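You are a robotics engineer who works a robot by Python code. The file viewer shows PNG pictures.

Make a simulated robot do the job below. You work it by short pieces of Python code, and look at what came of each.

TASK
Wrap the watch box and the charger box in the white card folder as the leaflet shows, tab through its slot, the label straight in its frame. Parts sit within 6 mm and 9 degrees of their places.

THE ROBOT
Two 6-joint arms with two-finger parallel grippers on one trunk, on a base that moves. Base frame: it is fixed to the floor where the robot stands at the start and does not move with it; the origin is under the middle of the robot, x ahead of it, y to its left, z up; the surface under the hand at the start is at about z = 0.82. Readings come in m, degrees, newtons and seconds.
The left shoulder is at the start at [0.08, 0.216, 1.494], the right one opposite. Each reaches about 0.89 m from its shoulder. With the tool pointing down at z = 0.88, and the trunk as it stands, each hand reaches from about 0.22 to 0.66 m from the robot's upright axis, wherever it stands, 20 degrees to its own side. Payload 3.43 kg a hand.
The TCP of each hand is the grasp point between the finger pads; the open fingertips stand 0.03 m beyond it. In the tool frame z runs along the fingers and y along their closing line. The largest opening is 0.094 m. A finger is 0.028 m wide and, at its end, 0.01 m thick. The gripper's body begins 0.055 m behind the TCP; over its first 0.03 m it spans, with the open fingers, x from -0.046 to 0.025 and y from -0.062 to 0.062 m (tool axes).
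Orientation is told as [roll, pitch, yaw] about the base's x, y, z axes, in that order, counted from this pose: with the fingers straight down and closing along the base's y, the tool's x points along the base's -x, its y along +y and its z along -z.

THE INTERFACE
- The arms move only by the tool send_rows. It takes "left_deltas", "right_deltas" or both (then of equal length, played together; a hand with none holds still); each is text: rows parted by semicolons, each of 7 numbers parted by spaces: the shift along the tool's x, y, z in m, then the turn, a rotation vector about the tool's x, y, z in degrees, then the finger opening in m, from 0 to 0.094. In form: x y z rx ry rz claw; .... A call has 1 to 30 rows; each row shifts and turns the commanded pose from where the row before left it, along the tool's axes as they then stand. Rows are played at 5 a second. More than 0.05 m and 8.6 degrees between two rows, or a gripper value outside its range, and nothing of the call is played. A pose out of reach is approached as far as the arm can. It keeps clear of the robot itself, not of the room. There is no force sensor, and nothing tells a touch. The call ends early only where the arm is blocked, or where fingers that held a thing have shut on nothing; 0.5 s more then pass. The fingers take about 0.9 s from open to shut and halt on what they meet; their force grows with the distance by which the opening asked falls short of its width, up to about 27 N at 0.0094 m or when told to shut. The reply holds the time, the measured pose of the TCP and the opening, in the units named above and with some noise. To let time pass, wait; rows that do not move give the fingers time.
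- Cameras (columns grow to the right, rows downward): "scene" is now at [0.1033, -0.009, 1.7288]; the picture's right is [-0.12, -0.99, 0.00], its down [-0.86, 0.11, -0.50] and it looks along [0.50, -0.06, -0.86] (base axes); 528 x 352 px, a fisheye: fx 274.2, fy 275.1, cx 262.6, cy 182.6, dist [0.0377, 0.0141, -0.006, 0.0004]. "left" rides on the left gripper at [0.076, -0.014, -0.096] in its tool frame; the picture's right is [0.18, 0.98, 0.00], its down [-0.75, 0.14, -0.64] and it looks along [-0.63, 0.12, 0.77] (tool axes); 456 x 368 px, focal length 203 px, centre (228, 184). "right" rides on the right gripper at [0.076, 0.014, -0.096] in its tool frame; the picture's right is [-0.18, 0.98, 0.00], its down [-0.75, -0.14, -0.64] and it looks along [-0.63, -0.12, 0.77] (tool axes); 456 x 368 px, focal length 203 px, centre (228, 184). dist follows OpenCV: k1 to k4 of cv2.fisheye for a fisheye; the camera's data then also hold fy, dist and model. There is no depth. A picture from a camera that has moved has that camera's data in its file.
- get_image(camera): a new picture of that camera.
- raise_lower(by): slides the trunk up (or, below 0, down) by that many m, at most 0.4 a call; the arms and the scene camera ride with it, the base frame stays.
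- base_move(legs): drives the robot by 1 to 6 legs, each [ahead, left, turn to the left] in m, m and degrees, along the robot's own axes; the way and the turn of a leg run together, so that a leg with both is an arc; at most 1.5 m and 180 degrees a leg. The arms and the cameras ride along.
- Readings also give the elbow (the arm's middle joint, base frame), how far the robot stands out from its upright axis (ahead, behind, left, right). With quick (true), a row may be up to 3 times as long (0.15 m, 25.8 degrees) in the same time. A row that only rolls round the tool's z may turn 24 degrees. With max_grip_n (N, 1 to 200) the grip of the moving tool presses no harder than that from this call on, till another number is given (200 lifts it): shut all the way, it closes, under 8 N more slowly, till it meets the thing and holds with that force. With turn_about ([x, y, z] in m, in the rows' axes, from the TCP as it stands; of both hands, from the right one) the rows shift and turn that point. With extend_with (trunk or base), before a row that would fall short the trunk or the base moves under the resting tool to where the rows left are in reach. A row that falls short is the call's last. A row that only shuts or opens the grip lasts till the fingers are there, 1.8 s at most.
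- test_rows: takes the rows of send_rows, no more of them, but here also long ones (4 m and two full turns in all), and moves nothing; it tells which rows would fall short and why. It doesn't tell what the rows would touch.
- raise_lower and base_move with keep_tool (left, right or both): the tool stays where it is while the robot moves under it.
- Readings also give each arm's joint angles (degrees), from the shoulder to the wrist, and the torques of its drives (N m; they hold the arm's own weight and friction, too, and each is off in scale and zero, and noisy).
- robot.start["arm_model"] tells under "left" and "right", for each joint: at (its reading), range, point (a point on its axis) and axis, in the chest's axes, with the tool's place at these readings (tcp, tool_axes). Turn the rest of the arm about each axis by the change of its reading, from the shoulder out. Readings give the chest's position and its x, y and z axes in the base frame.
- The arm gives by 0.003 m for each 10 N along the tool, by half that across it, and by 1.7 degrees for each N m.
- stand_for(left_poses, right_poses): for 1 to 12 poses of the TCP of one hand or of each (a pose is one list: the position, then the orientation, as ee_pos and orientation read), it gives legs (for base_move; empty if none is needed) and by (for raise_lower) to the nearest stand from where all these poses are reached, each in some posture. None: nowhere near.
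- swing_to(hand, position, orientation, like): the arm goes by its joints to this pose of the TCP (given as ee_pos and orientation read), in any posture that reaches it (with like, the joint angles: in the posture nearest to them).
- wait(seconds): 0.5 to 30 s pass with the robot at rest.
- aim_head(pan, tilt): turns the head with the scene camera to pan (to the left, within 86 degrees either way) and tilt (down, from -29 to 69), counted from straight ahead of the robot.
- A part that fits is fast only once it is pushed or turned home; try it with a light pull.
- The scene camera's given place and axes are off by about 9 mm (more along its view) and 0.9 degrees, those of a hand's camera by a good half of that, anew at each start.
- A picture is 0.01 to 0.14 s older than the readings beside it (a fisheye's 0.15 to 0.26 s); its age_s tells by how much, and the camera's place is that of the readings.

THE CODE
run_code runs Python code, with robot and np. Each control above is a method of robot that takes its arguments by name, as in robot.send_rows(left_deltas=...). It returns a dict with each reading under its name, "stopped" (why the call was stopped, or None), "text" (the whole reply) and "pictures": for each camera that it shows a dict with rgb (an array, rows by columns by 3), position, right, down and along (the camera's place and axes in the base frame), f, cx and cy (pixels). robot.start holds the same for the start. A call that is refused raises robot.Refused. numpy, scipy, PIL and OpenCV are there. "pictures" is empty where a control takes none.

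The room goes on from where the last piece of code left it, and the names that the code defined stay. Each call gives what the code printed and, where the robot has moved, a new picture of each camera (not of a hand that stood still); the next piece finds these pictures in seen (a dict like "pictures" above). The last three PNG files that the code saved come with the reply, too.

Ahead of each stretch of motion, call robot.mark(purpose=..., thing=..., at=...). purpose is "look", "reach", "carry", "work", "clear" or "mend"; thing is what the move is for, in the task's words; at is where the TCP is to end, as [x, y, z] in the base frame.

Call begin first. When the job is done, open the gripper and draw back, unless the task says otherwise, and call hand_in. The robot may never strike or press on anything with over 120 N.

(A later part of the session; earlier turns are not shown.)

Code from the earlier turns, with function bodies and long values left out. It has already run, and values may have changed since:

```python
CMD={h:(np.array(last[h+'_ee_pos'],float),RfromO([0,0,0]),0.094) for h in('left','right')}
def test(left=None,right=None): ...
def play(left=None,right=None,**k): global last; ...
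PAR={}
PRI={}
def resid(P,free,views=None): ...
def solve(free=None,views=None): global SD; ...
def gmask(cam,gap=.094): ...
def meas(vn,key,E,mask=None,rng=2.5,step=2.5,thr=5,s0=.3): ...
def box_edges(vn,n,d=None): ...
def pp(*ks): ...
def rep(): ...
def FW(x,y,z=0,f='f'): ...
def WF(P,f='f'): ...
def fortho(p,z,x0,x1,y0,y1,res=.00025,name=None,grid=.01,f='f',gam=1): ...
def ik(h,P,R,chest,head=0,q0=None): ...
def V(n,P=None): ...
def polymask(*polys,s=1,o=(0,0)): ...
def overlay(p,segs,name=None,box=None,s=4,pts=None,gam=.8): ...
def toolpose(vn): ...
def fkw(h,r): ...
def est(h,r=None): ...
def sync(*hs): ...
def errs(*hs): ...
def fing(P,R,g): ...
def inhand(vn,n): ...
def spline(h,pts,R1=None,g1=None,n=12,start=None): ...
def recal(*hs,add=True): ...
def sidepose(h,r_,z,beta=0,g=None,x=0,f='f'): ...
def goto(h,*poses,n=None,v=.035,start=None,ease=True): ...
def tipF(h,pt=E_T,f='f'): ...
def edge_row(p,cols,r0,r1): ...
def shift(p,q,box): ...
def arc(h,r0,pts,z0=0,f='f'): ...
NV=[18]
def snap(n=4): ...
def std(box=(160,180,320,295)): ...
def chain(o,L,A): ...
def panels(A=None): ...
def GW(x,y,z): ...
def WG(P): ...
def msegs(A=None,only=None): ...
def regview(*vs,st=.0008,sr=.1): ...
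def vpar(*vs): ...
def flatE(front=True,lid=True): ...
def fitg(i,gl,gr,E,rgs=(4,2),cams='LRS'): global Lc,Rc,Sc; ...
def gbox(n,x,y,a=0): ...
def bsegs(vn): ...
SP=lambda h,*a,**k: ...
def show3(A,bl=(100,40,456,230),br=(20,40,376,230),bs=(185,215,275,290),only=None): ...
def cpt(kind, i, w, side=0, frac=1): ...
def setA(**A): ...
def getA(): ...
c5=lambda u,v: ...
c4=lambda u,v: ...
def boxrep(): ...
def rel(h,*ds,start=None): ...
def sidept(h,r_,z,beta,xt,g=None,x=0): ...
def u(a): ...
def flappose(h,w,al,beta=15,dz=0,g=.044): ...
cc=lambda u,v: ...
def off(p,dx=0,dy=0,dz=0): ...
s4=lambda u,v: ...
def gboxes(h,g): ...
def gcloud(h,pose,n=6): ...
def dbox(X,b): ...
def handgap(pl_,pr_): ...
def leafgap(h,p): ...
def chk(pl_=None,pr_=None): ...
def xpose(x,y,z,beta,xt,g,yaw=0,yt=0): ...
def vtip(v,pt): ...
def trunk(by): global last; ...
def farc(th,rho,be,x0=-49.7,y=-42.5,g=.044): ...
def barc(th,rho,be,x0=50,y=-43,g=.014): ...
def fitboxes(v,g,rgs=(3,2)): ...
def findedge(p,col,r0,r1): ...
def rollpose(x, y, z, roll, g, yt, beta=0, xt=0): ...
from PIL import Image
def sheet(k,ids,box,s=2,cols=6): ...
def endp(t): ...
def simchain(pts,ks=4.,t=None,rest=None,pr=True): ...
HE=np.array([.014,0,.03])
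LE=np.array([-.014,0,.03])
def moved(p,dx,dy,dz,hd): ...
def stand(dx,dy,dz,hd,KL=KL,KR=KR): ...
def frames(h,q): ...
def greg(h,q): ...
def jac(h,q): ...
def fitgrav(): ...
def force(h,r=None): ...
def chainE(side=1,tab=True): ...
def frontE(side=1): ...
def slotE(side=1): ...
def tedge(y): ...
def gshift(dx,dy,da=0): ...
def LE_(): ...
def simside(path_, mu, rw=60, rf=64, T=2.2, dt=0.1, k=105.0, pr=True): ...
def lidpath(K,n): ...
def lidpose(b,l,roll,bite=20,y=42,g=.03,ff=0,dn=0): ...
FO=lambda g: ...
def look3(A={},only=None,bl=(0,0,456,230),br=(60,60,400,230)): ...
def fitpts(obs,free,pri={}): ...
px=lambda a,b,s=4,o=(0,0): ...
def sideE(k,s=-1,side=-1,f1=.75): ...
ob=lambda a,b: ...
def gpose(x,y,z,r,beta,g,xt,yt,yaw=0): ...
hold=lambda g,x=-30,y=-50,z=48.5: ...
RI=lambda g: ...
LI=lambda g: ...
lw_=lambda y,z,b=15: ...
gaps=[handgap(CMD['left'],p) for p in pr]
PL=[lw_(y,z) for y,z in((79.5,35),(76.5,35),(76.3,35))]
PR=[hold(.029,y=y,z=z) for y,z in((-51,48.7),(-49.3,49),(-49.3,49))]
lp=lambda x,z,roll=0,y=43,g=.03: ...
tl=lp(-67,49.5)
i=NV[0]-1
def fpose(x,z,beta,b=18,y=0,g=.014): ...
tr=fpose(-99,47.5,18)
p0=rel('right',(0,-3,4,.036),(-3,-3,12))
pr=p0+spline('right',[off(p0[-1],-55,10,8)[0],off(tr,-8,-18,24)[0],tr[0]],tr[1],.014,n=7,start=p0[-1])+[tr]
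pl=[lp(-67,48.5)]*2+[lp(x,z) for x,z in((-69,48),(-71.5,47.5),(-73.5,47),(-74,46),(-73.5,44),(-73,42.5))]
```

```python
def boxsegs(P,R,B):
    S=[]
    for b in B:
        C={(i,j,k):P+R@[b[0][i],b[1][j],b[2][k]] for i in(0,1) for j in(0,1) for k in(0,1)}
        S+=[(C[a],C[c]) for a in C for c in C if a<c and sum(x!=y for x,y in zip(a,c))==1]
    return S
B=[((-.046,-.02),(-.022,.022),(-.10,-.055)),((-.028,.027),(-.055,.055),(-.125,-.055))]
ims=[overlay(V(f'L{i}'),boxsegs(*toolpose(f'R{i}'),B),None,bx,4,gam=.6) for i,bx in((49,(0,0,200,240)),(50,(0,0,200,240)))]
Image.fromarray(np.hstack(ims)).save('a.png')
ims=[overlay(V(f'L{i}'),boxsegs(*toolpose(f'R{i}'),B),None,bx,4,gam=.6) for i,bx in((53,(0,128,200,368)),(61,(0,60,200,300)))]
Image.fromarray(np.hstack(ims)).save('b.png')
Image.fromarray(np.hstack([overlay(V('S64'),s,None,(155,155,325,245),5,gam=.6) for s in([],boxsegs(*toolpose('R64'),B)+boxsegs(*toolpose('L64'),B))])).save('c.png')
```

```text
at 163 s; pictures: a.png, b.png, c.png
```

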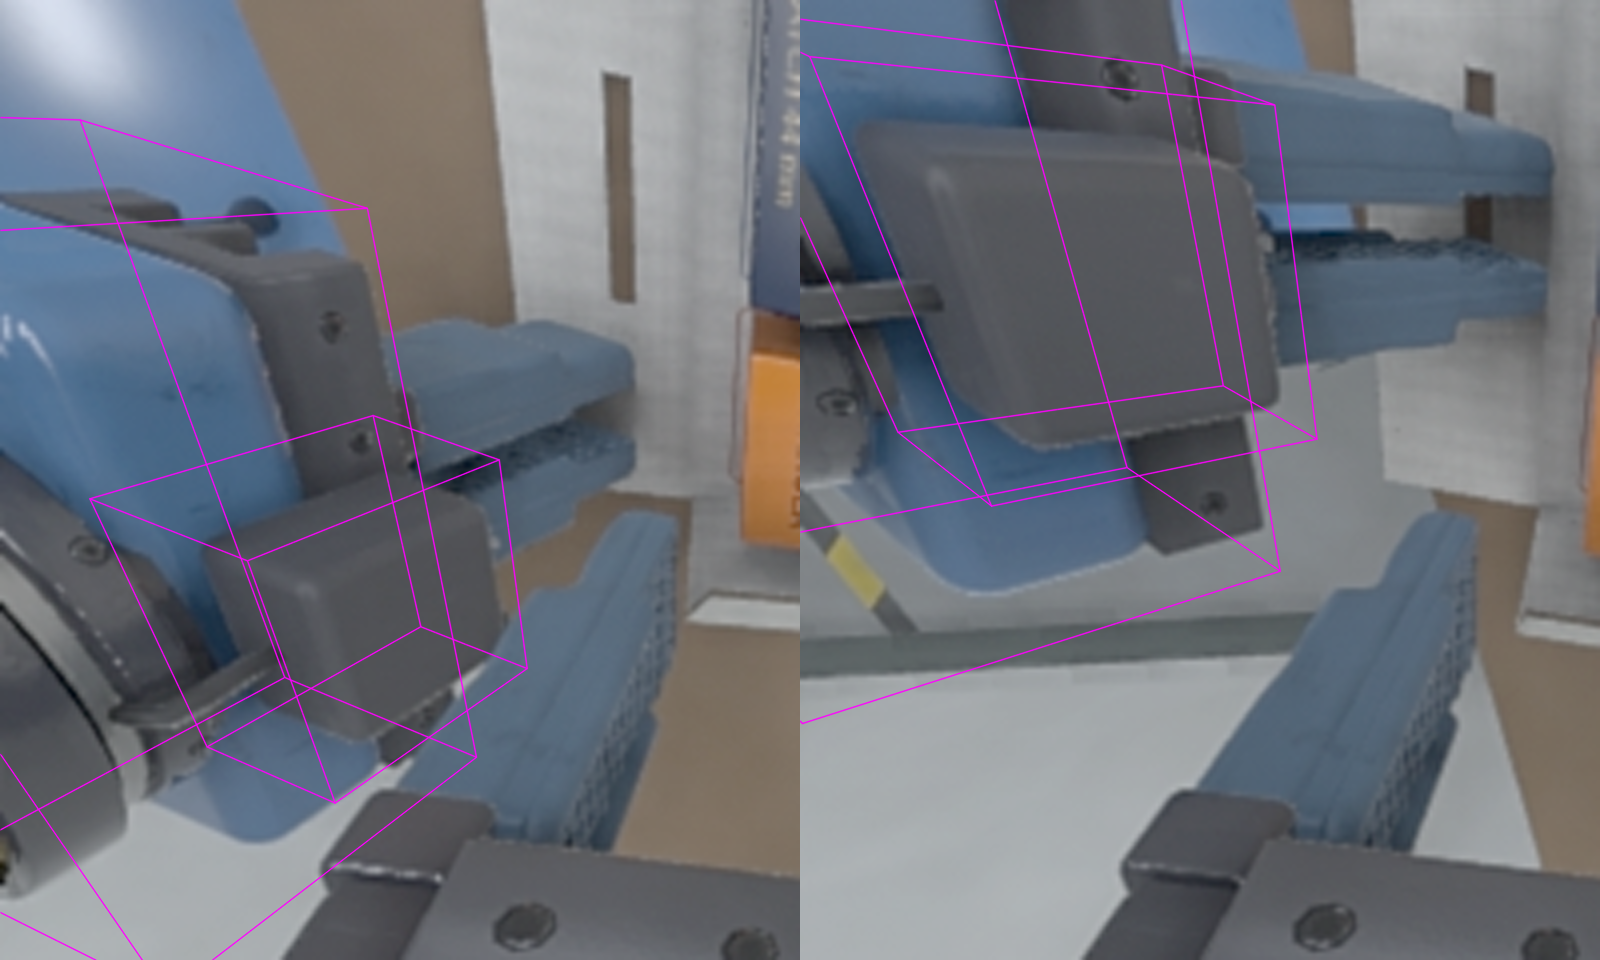

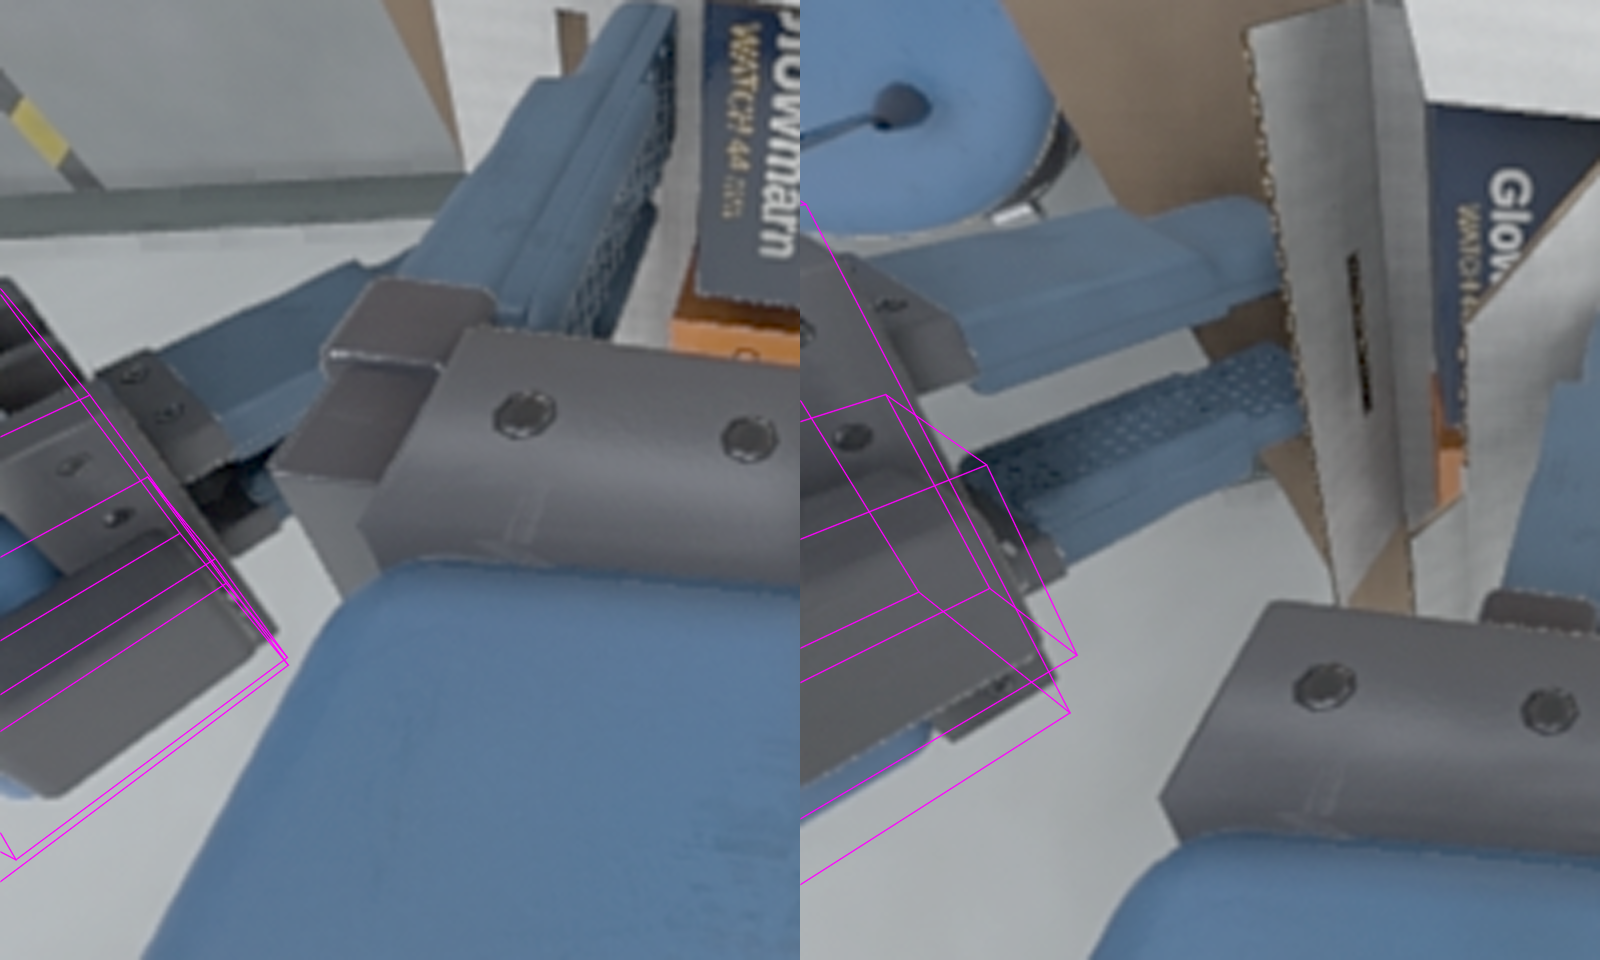

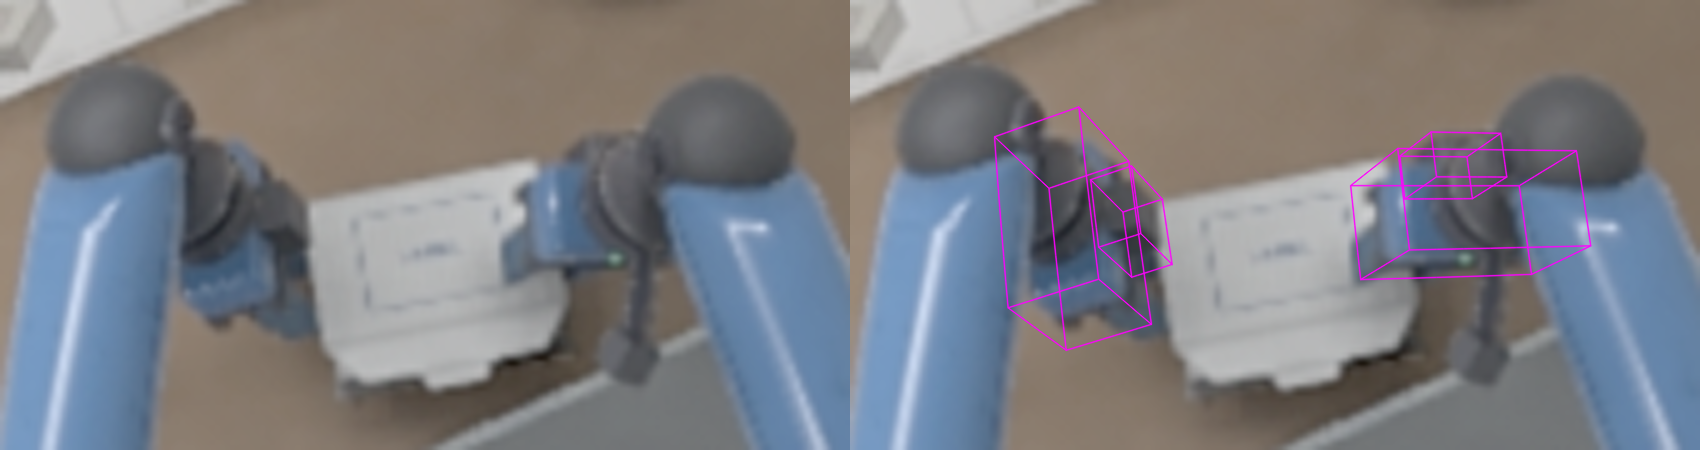

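```python
gboxes0=gboxes
def gboxes(h,g):
    B=gboxes0(h,g).copy();B[0][0]=(-.028,.027);return np.vstack([B,[((-.046,-.02),(-.022,.022),(-.10,-.055))]])
tr=fpose(-99,47.5,20,y=-14)
pr=p0+spline('right',[off(p0[-1],-58,6,8)[0],off(tr,-10,-18,24)[0],tr[0]],tr[1],.014,n=7,start=p0[-1])+[tr]
for p in pr: print([WG(p[0]+p[1]@[a,b*(p[2]/2+.01),.03]).round().tolist() for a,b in((-.014,1),(-.014,-1),(.014,-1))])
chk(pl,pr);test(pl,pr)
tb=lambda a,be,c=(-81.5,47),r=11.5:fpose(c[0]-r*u(a)[0],c[1]-r*u(a)[1],be,y=-14)
pr2=[tb(a,b) for a,b in((0,20),(20,26),(40,34),(60,42),(80,49),(110,52),(140,55))]
chk(pl[-1:],pr2)
```

```text
[[-3.0, -42.0, 64.0], [-3.0, -95.0, 45.0], [-30.0, -92.0, 38.0]]
[[-6.0, -45.0, 76.0], [-6.0, -98.0, 57.0], [-33.0, -95.0, 50.0]]
[[-19.0, -58.0, 76.0], [-19.0, -91.0, 65.0], [-46.0, -89.0, 58.0]]
[[-38.0, -59.0, 79.0], [-38.0, -92.0, 70.0], [-65.0, -90.0, 62.0]]
[[-64.0, -52.0, 78.0], [-64.0, -85.0, 71.0], [-91.0, -84.0, 63.0]]
[[-92.0, -32.0, 70.0], [-92.0, -66.0, 65.0], [-118.0, -65.0, 57.0]]
[[-103.0, -13.0, 56.0], [-103.0, -47.0, 53.0], [-130.0, -46.0, 44.0]]
[[-100.0, -2.0, 42.0], [-100.0, -36.0, 40.0], [-126.0, -36.0, 31.0]]
[[-93.0, 3.0, 31.0], [-93.0, -31.0, 31.0], [-119.0, -31.0, 21.0]]
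[[-93.0, 3.0, 31.0], [-93.0, -31.0, 31.0], [-119.0, -31.0, 21.0]]
hand gap [38, 41, 42, 40, 29, 22, 14, 12, 7, 7]
leaflet [287, 287, 288, 290, 292, 292, 291, 290, 290, 290]
lowest [[48, 48, 48, 47, 47, 46, 44, 42, 42, 42], [38, 50, 58, 62, 63, 57, 44, 31, 21, 21]]
every row is in reach
hand gap [4, 7, 10, 18, 25, 24, 22]
leaflet [290, 290, 290, 290, 290, 290, 290]
lowest [[42, 42, 42, 42, 42, 42, 42], [21, 15, 9, 5, 3, 3, 0]]
at 163 s; pictures: scene
```

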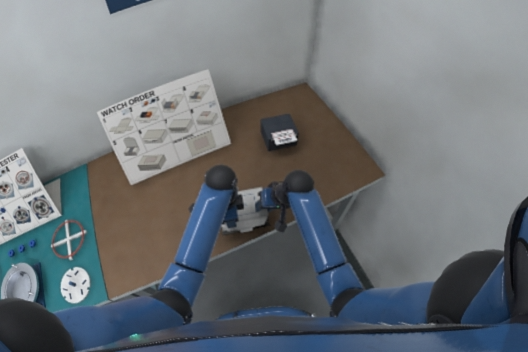

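```python
tr=fpose(-99,47.5,22,y=-21)
pr=p0+spline('right',[off(p0[-1],-58,4,8)[0],off(tr,-10,-16,24)[0],tr[0]],tr[1],.014,n=7,start=p0[-1])+[tr]
tb=lambda a,be,c=(-81.5,47),r=11.5:fpose(c[0]-r*u(a)[0],c[1]-r*u(a)[1],be,y=-21)
gaps=[handgap(pl[min(j,7)],p) for j,p in enumerate(pr+[tb(0,22),tb(20,28)])];print(gaps);assert min(gaps)>7
robot.mark(purpose='reach',thing='card folder: the tab, to bend it',at=tr[0].tolist())
play(pl,pr);print(force('left'),force('right'));Lc,Rc,Sc=snap();i=NV[0]-1
print(vtip(f'L{i}',FO(.03)),tipF('left',FO(.03),'g'),vtip(f'R{i}',LE),tipF('right',LE,'g'))
setA(lw=90,rw=90,lf=90,rf=90,bw=90,lid=90.5,ff=0)
look3(only=['lw','rw','lid','ff','fw','tab'],bl=(70,40,400,230),br=(90,40,400,230))
```

```text
[38, 41, 42, 41, 32, 26, 16, 14, 12, 12, 7, 14]
Traceback (most recent call last):
  File "code112", line 4, in <module>
    gaps=[handgap(pl[min(j,7)],p) for j,p in enumerate(pr+[tb(0,22),tb(20,28)])];print(gaps);assert min(gaps)>7
                                                                                                    ^^^^^^^^^^^
AssertionError
at 163 s; pictures: none, as the robot has not moved
```

```python
robot.mark(purpose='reach',thing='card folder: the tab, to bend it',at=tr[0].tolist())
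play(pl,pr);print(force('left'),force('right'));Lc,Rc,Sc=snap();i=NV[0]-1
print(vtip(f'L{i}',FO(.03)),tipF('left',FO(.03),'g'),vtip(f'R{i}',LE),tipF('right',LE,'g'))
setA(lw=90,rw=90,lf=90,rf=90,bw=90,lid=90.5,ff=0)
look3(only=['lw','rw','lid','ff','fw','tab'],bl=(70,40,400,230),br=(90,40,400,230))
```

```text
left [0.4061 0.1342 0.898 ] [  0.4  -0.3 -85.2] gap 0.0304 | err mm [-0.8 -1.4  5.1] deg [-0.26 -0.42 -0.13]
   q [ -24.5    8.3    0.    92.3    0.  -100.1  -60.3] tq [ 0.81  6.52  0.19  3.08 -0.27  0.26 -0.07]
right [0.3426 0.0667 0.8727] [  0.1 -22.1   4.7] gap 0.0139 | err mm [-1.6  0.7 -1.1] deg [ 0.1  -0.09 -0.19]
   q [-39.   -9.3   0.  104.5 -12.4 -76.8  34.9] tq [ 1.    6.   -0.79  7.89 -0.1   0.58 -0.11]
t 165.4 stopped None chest [-0.0446  0.091   1.4345]
[  1.2   0.3 -12.9] [1.  1.5 0.7]
views 66
[-72.1  40.4  49.5] (array([-72.4,  41.2,  48.4]), array([-73. ,  43. ,  42.5])) [-93.9 -19.6  31.9] (array([-93.4, -19.6,  30.8]), array([-92.3, -21. ,  30.8]))
at 165 s; pictures: scene, right, left, a.png, b.png
```

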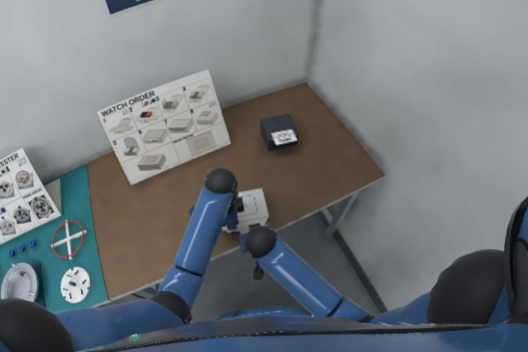

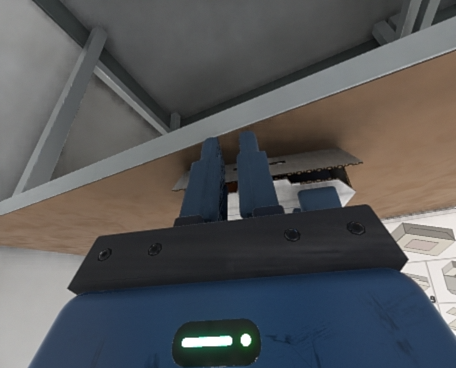

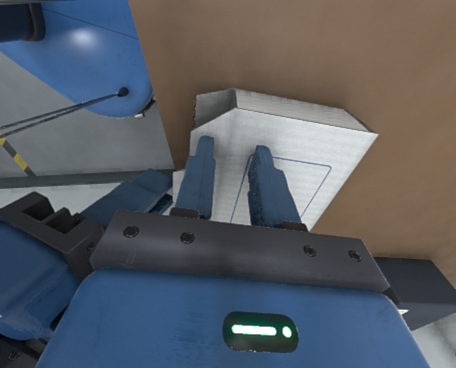

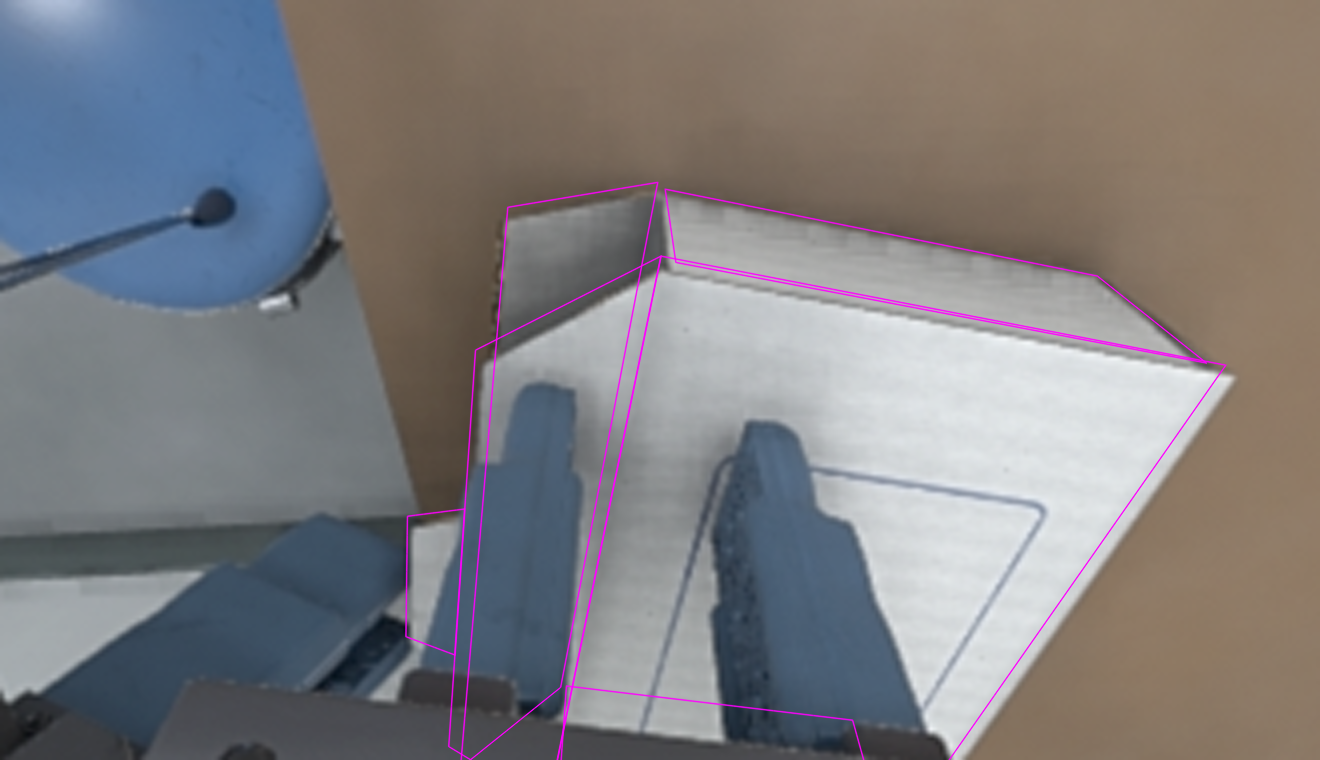

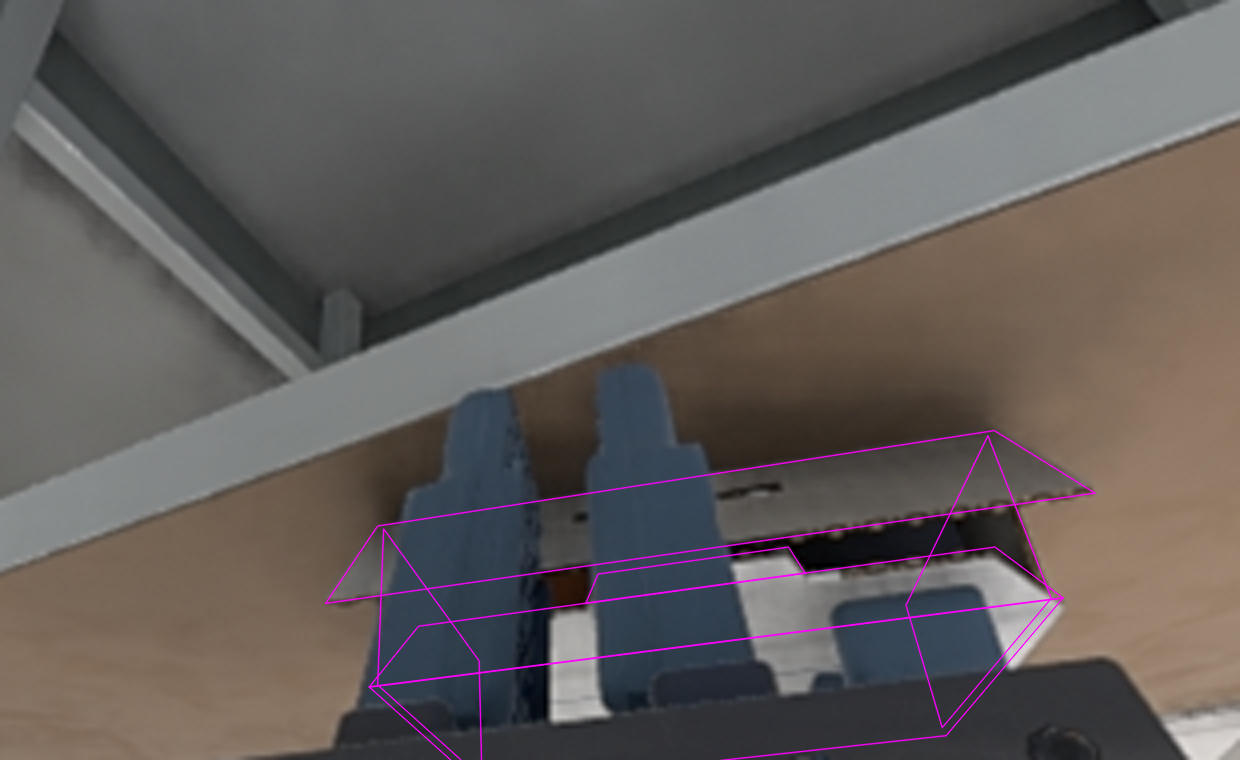

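```python
regview('L66','R66');print({k:round(PAR[k]*1000,1) for k in PAR if k.startswith('D_')},PAR['th'],PAR['hz'],PRI['D_bw'])
C=cpt
EL=[(C('b',1,78.5,-1,0),C('b',1,78.5,-1)),(C('b',0,78.5,-1),C('b',0,-20,-1)),(C('b',2,78.5,-1,0),C('b',2,56.4,-1)),(C('b',2,56.4,-1),C('b',2,38,-1)),(C('b',3,17.5,-1),C('b',3,-10,-1)),(C('b',3,21.5,-1,0),C('b',3,17.5,-1)),(C('f',0,78.5,1,.05),C('f',0,78.5,1)),(C('l',0,-49,-1,0),C('l',0,49,-1,0))]
ER=[(C('b',2,78.5,-1,0),C('b',2,56.4,-1)),(C('b',2,56.4,-1),C('b',2,32,-1)),(C('b',3,17.5,-1),C('b',3,9,-1)),(C('b',1,78.5,-1,.65),C('b',1,78.5,-1)),(C('f',0,78.5,-1,.1),C('f',0,78.5,-1)),(C('f',0,70,-1),C('f',0,15,-1)),(C('f',0,70,-1,0),C('f',0,15,-1,0))]
for rg in(3.5,2):
    a=meas('L66','g',EL,None,rg);b=meas('R66','g',ER,None,rg)
    solve(['gx','gy','ga','A_bw','A_lid','A_ff','A_fw']+vpar('L66','R66'),['L66','R66'])
Lc,Rc=V('L66'),V('R66')
print(WF(GW(0,0,0))*1000,np.degrees(PAR['ga']),getA());print('crease',WG(C('b',1,0)(PAR)),'flap end',WG(C('b',2,0)(PAR)),'tab tip',WG(C('b',3,-9)(PAR)))
print(vtip('L66',FO(.03)),tipF('left',FO(.03),'g'),vtip('R66',LE),tipF('right',LE,'g'))
overlay(Lc,EL,'a.png',(130,70,400,230),5,a);overlay(Rc,ER,'b.png',(220,130,380,220),8,b)
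```

```text
{'D_a': 51.5, 'D_b': np.float64(77.2), 'D_sw': np.float64(43.9), 'D_sf': np.float64(50.6), 'D_bw': 46.8, 'D_lid': 104.0, 'D_ff': 29.0, 'D_tab': 11.5, 'D_fw': 45.0} 0.0018115886081578856 0.0004388731467907789 (0.046799999999999994, 0.0007)
cost 59.2 n 269
cost 64.1 n 306
[-37.9045   5.4947   0.    ] 4.821571529050482 {'lw': 90.0, 'lf': 90.0, 'rw': 90.0, 'rf': 90.0, 'fw': 52.7, 'bw': 88.2, 'lid': 91.4, 'ff': 2.8, 'tab': 0.0}
crease [-51.0297   0.      47.4635] flap end [-79.9819   0.      46.2567] tab tip [-91.4719  -9.      45.7779]
[-72.4  41.3  48. ] (array([-72.4,  41.6,  48.4]), array([-73.1,  43.4,  42.5])) [-93.9 -20.   31.5] (array([-93.3, -19.3,  30.8]), array([-92.2, -20.7,  30.8]))
at 165 s; pictures: a.png, b.png
```

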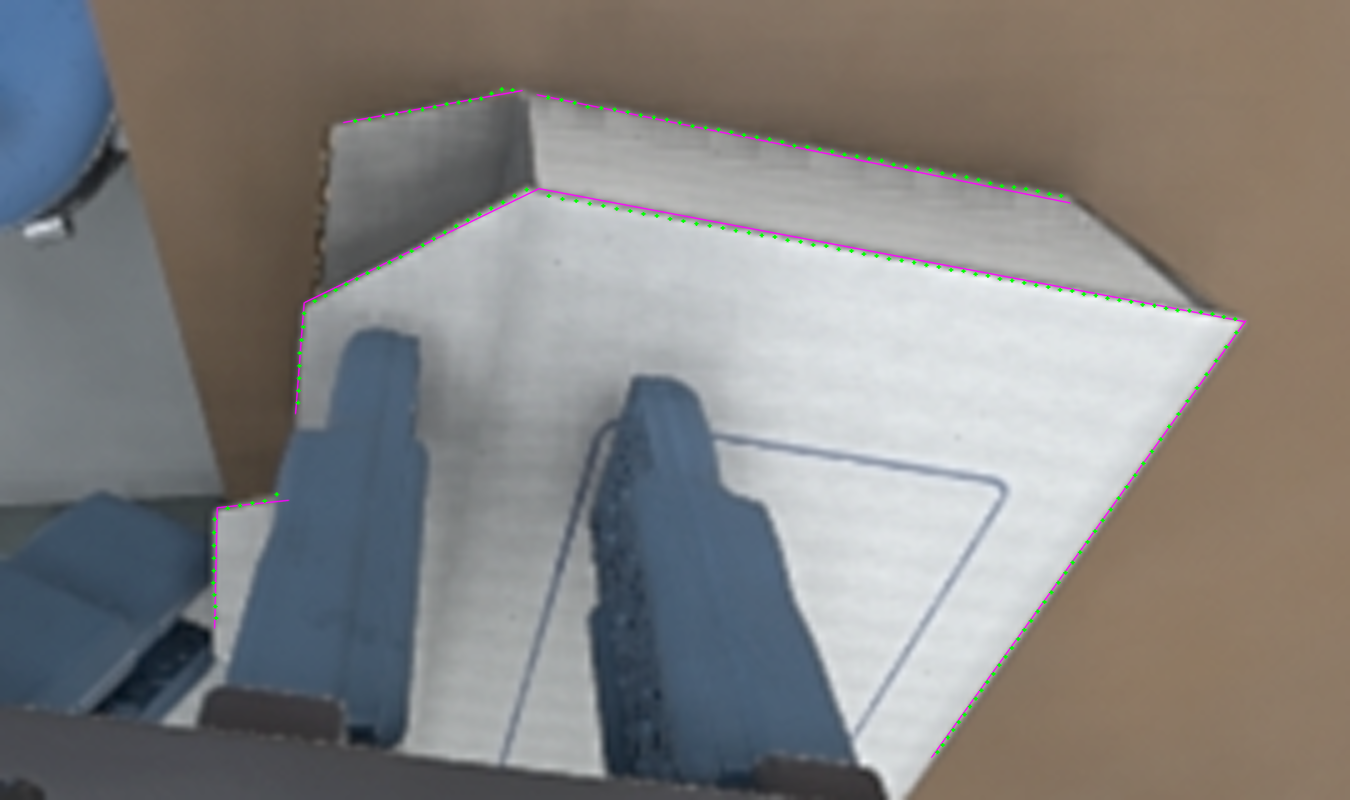

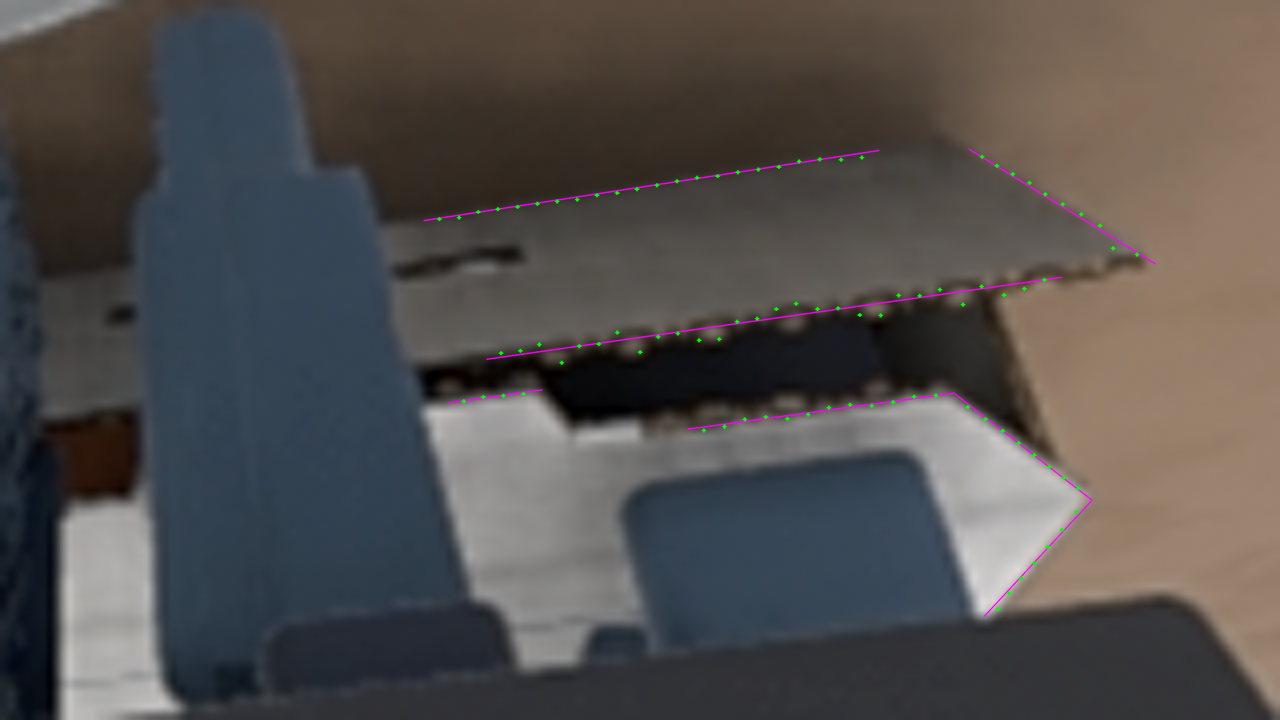

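```python
tb=lambda a,be,dx,b=16,c=(-80,46.3),r=11.5:fpose(c[0]-r*u(a)[0]+dx,c[1]-r*u(a)[1],be,b,y=-21)
pr=[tb(a,b,d) for a,b,d in((0,22,-2),(4,22.5,1),(18,25,2.3),(35,30,3.2),(52,36,3.5),(70,42,3.5),(86,47.5,3.5),(102,51,3.5),(102,51,3.5))]
chk(None,pr);test(None,pr);assert min(handgap(CMD['left'],p) for p in pr)>4
robot.mark(purpose='work',thing='card folder: bend the tab inwards',at=pr[-1][0].tolist())
play(None,pr);print(force('left'),force('right'));Lc,Rc,Sc=snap();i=NV[0]-1
print(vtip(f'L{i}',FO(.03)),vtip(f'R{i}',LE),tipF('right',LE,'g'))
setA(tab=100,fw=61)
def look4(only=['lid','ff','fw','tab','slot'],bl=(130,70,290,220),br=(160,110,380,220)):
    Image.fromarray(np.hstack([overlay(Lc,s,None,bl,5) for s in([],msegs({},only))])).save('a.png');Image.fromarray(np.vstack([overlay(Rc,s,None,br,6,gam=.7) for s in([],msegs({},only))])).save('b.png')
look4()
```

```text
hand gap [8, 6, 9, 14, 15, 19, 24, 26, 26]
leaflet [290, 290, 290, 290, 290, 290, 290, 290, 290]
lowest [[42, 42, 42, 42, 42, 42, 42, 42, 42], [21, 20, 16, 12, 8, 5, 3, 3, 3]]
every row is in reach
right [0.3627 0.0681 0.8531] [ -0.4 -51.    5.2] gap 0.0139 | err mm [-4.1  0.5 -0.3] deg [-0.25 -0.02  0.07]
   q [-46.8 -15.    0.   94.7 -45.  -46.9  63.4] tq [ 1.68  8.25 -0.43  8.95 -1.23  1.07  0.07]
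t 167.3 stopped None chest [-0.0464  0.0912  1.4338]
[-4.7  0.8 -8.8] [1.7 2.6 1.2]
views 67
[-71.4  41.7  48.1] [-65.4 -20.2  25.5] (array([-65.7, -20. ,  24.8]), array([-61.7, -21. ,  25. ]))
at 167 s; pictures: scene, right, a.png, b.png
```

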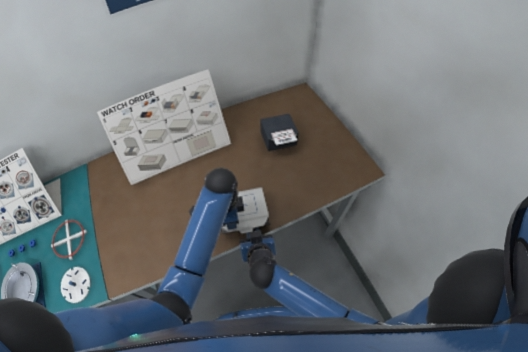

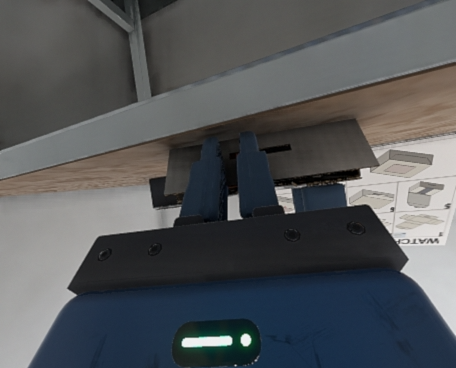

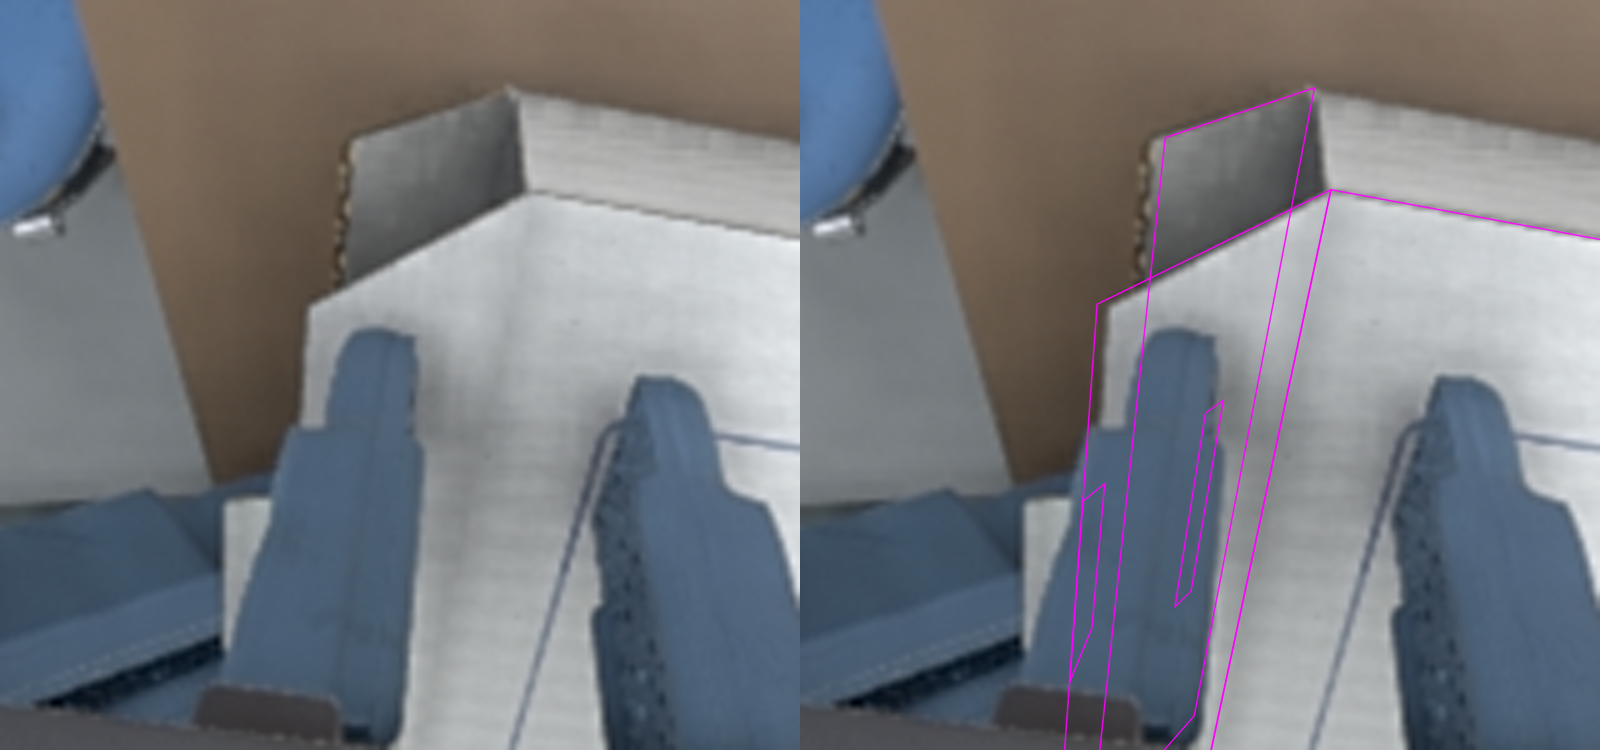

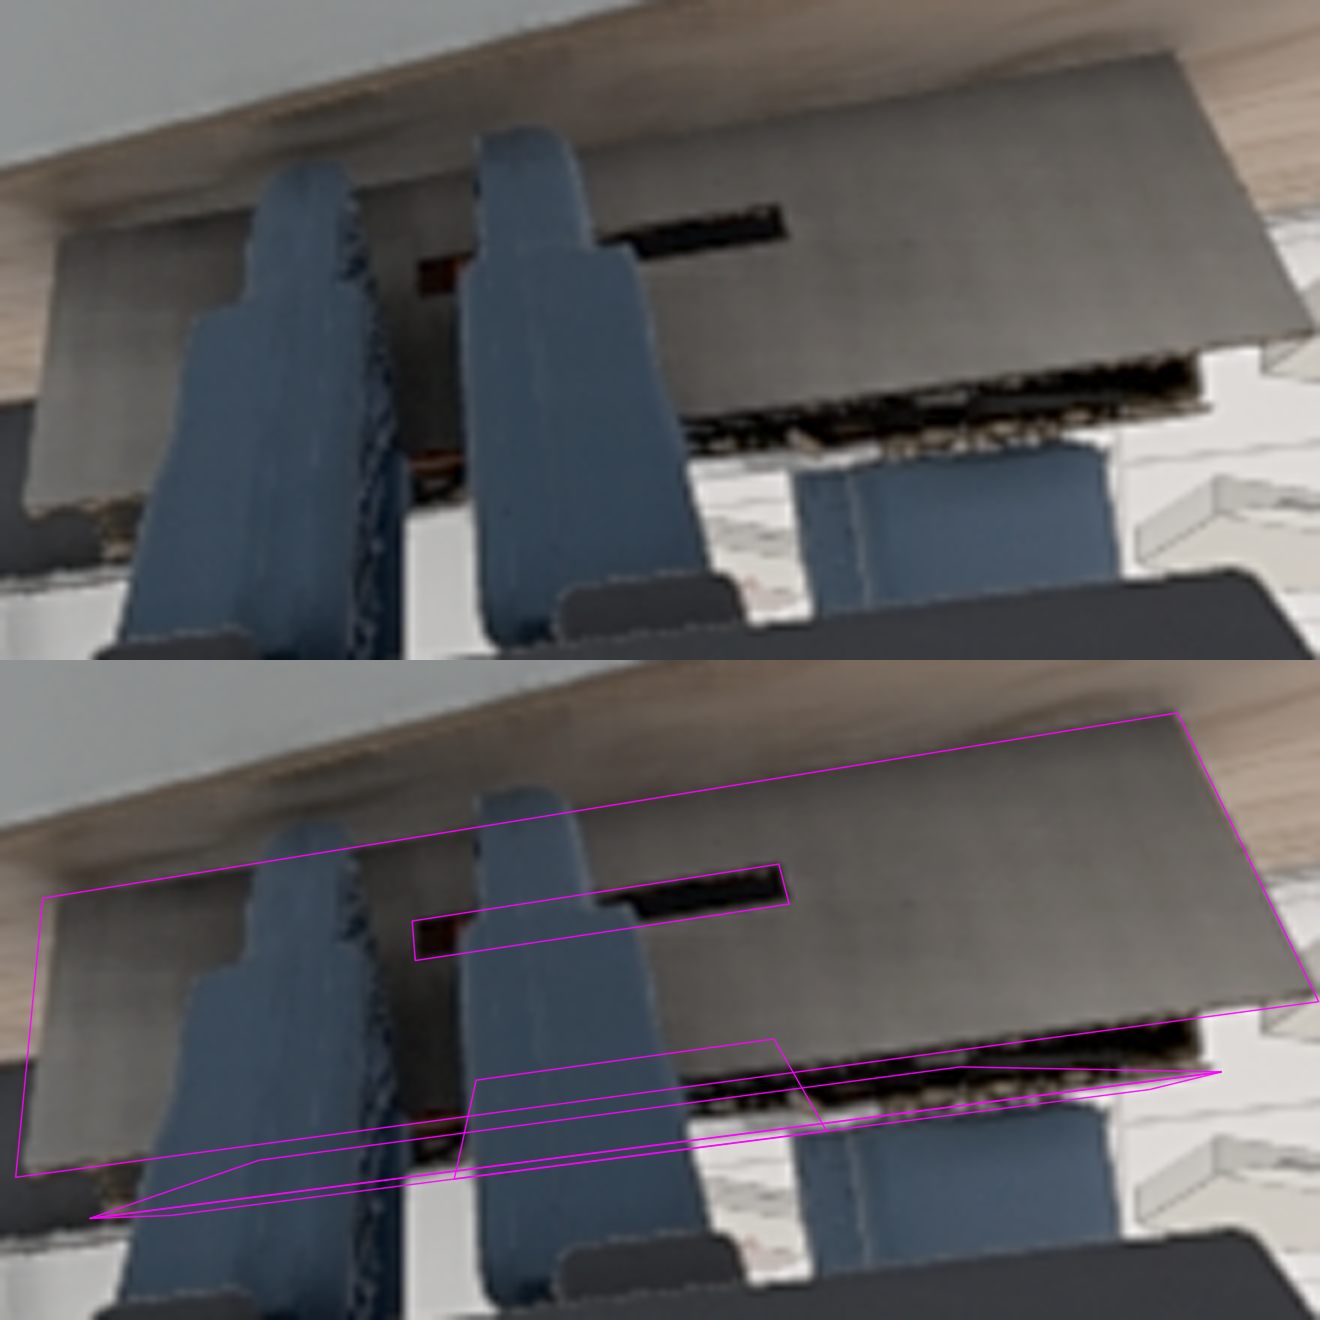

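```python
fp=lambda x,z,be,b=16:fpose(x,z,be,b,y=-24)
pr=[fp(-94,46,45,30),fp(-96,46,37.5,24),fp(-95,46,30,18),fp(-92,46,23),fp(-88,45.7,22),fp(-85.8,44,22),fp(-84.3,41,24),fp(-83,38.8,28),fp(-83,38.8,28)]
chk(None,pr);test(None,pr);assert min(handgap(CMD['left'],p) for p in pr)>=2
robot.mark(purpose='mend',thing='card folder: bend the tab inwards',at=pr[-1][0].tolist())
play(None,pr);print(force('left'),force('right'));Lc,Rc,Sc=snap();i=NV[0]-1
print(vtip(f'L{i}',FO(.03)),vtip(f'R{i}',LE),tipF('right',LE,'g'))
setA(tab=45,fw=53)
look4()
```

```text
hand gap [26, 21, 17, 8, 3, 1, 4, 10, 10]
leaflet [290, 290, 290, 290, 290, 290, 290, 290, 290]
lowest [[42, 42, 42, 42, 42, 42, 42, 42, 42], [5, 10, 16, 20, 20, 19, 15, 12, 12]]
every row is in reach
Traceback (most recent call last):
  File "code116", line 3, in <module>
    chk(None,pr);test(None,pr);assert min(handgap(CMD['left'],p) for p in pr)>=2
                                      ^^^^^^^^^^^^^^^^^^^^^^^^^^^^^^^^^^^^^^^^^^
AssertionError
at 167 s; pictures: scene
```

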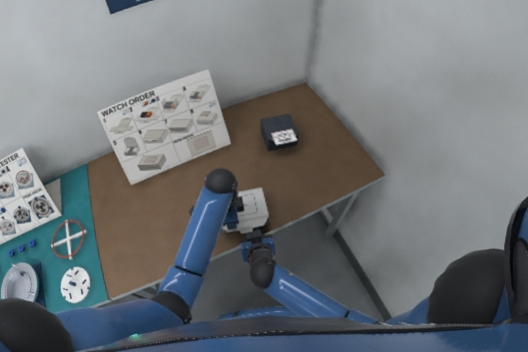

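```python
pr=[fp(-94,46,45,30),fp(-96,46,38,24),fp(-95,46,31,18),fp(-92,46,25.5),fp(-88,45.7,25),fp(-85.6,44,25),fp(-84,41,26),fp(-82.7,38.8,29),fp(-82.7,38.8,29)]
gaps=[handgap(CMD['left'],p) for p in pr];print(gaps);assert min(gaps)>=4
robot.mark(purpose='mend',thing='card folder: bend the tab inwards',at=pr[-1][0].tolist())
play(None,pr);print(force('left'),force('right'));Lc,Rc,Sc=snap();i=NV[0]-1
print(vtip(f'L{i}',FO(.03)),vtip(f'R{i}',LE),tipF('right',LE,'g'))
setA(tab=45,fw=53)
look4()
```

```text
[26, 21, 18, 11, 7, 5, 7, 11, 11]
right [0.3548 0.0651 0.8644] [  0.  -28.7   5.1] gap 0.0139 | err mm [-4.4  1.1 -0.3] deg [-0.03  0.3   0.28]
   q [-39.2 -10.6   0.  102.3 -16.8 -68.2  36.9] tq [ 1.13  9.36 -0.26  8.25 -0.85  1.55  0.01]
t 169.3 stopped None chest [-0.0463  0.0912  1.4338]
[-4.6  0.4 -9.9] [ 7.2  2.2 -0.7]
views 68
[-71.4  41.7  48. ] [-78.8 -23.8  25.5] (array([-78.9, -22.9,  24.6]), array([-74.9, -24. ,  24.8]))
at 169 s; pictures: scene, right, a.png, b.png
```

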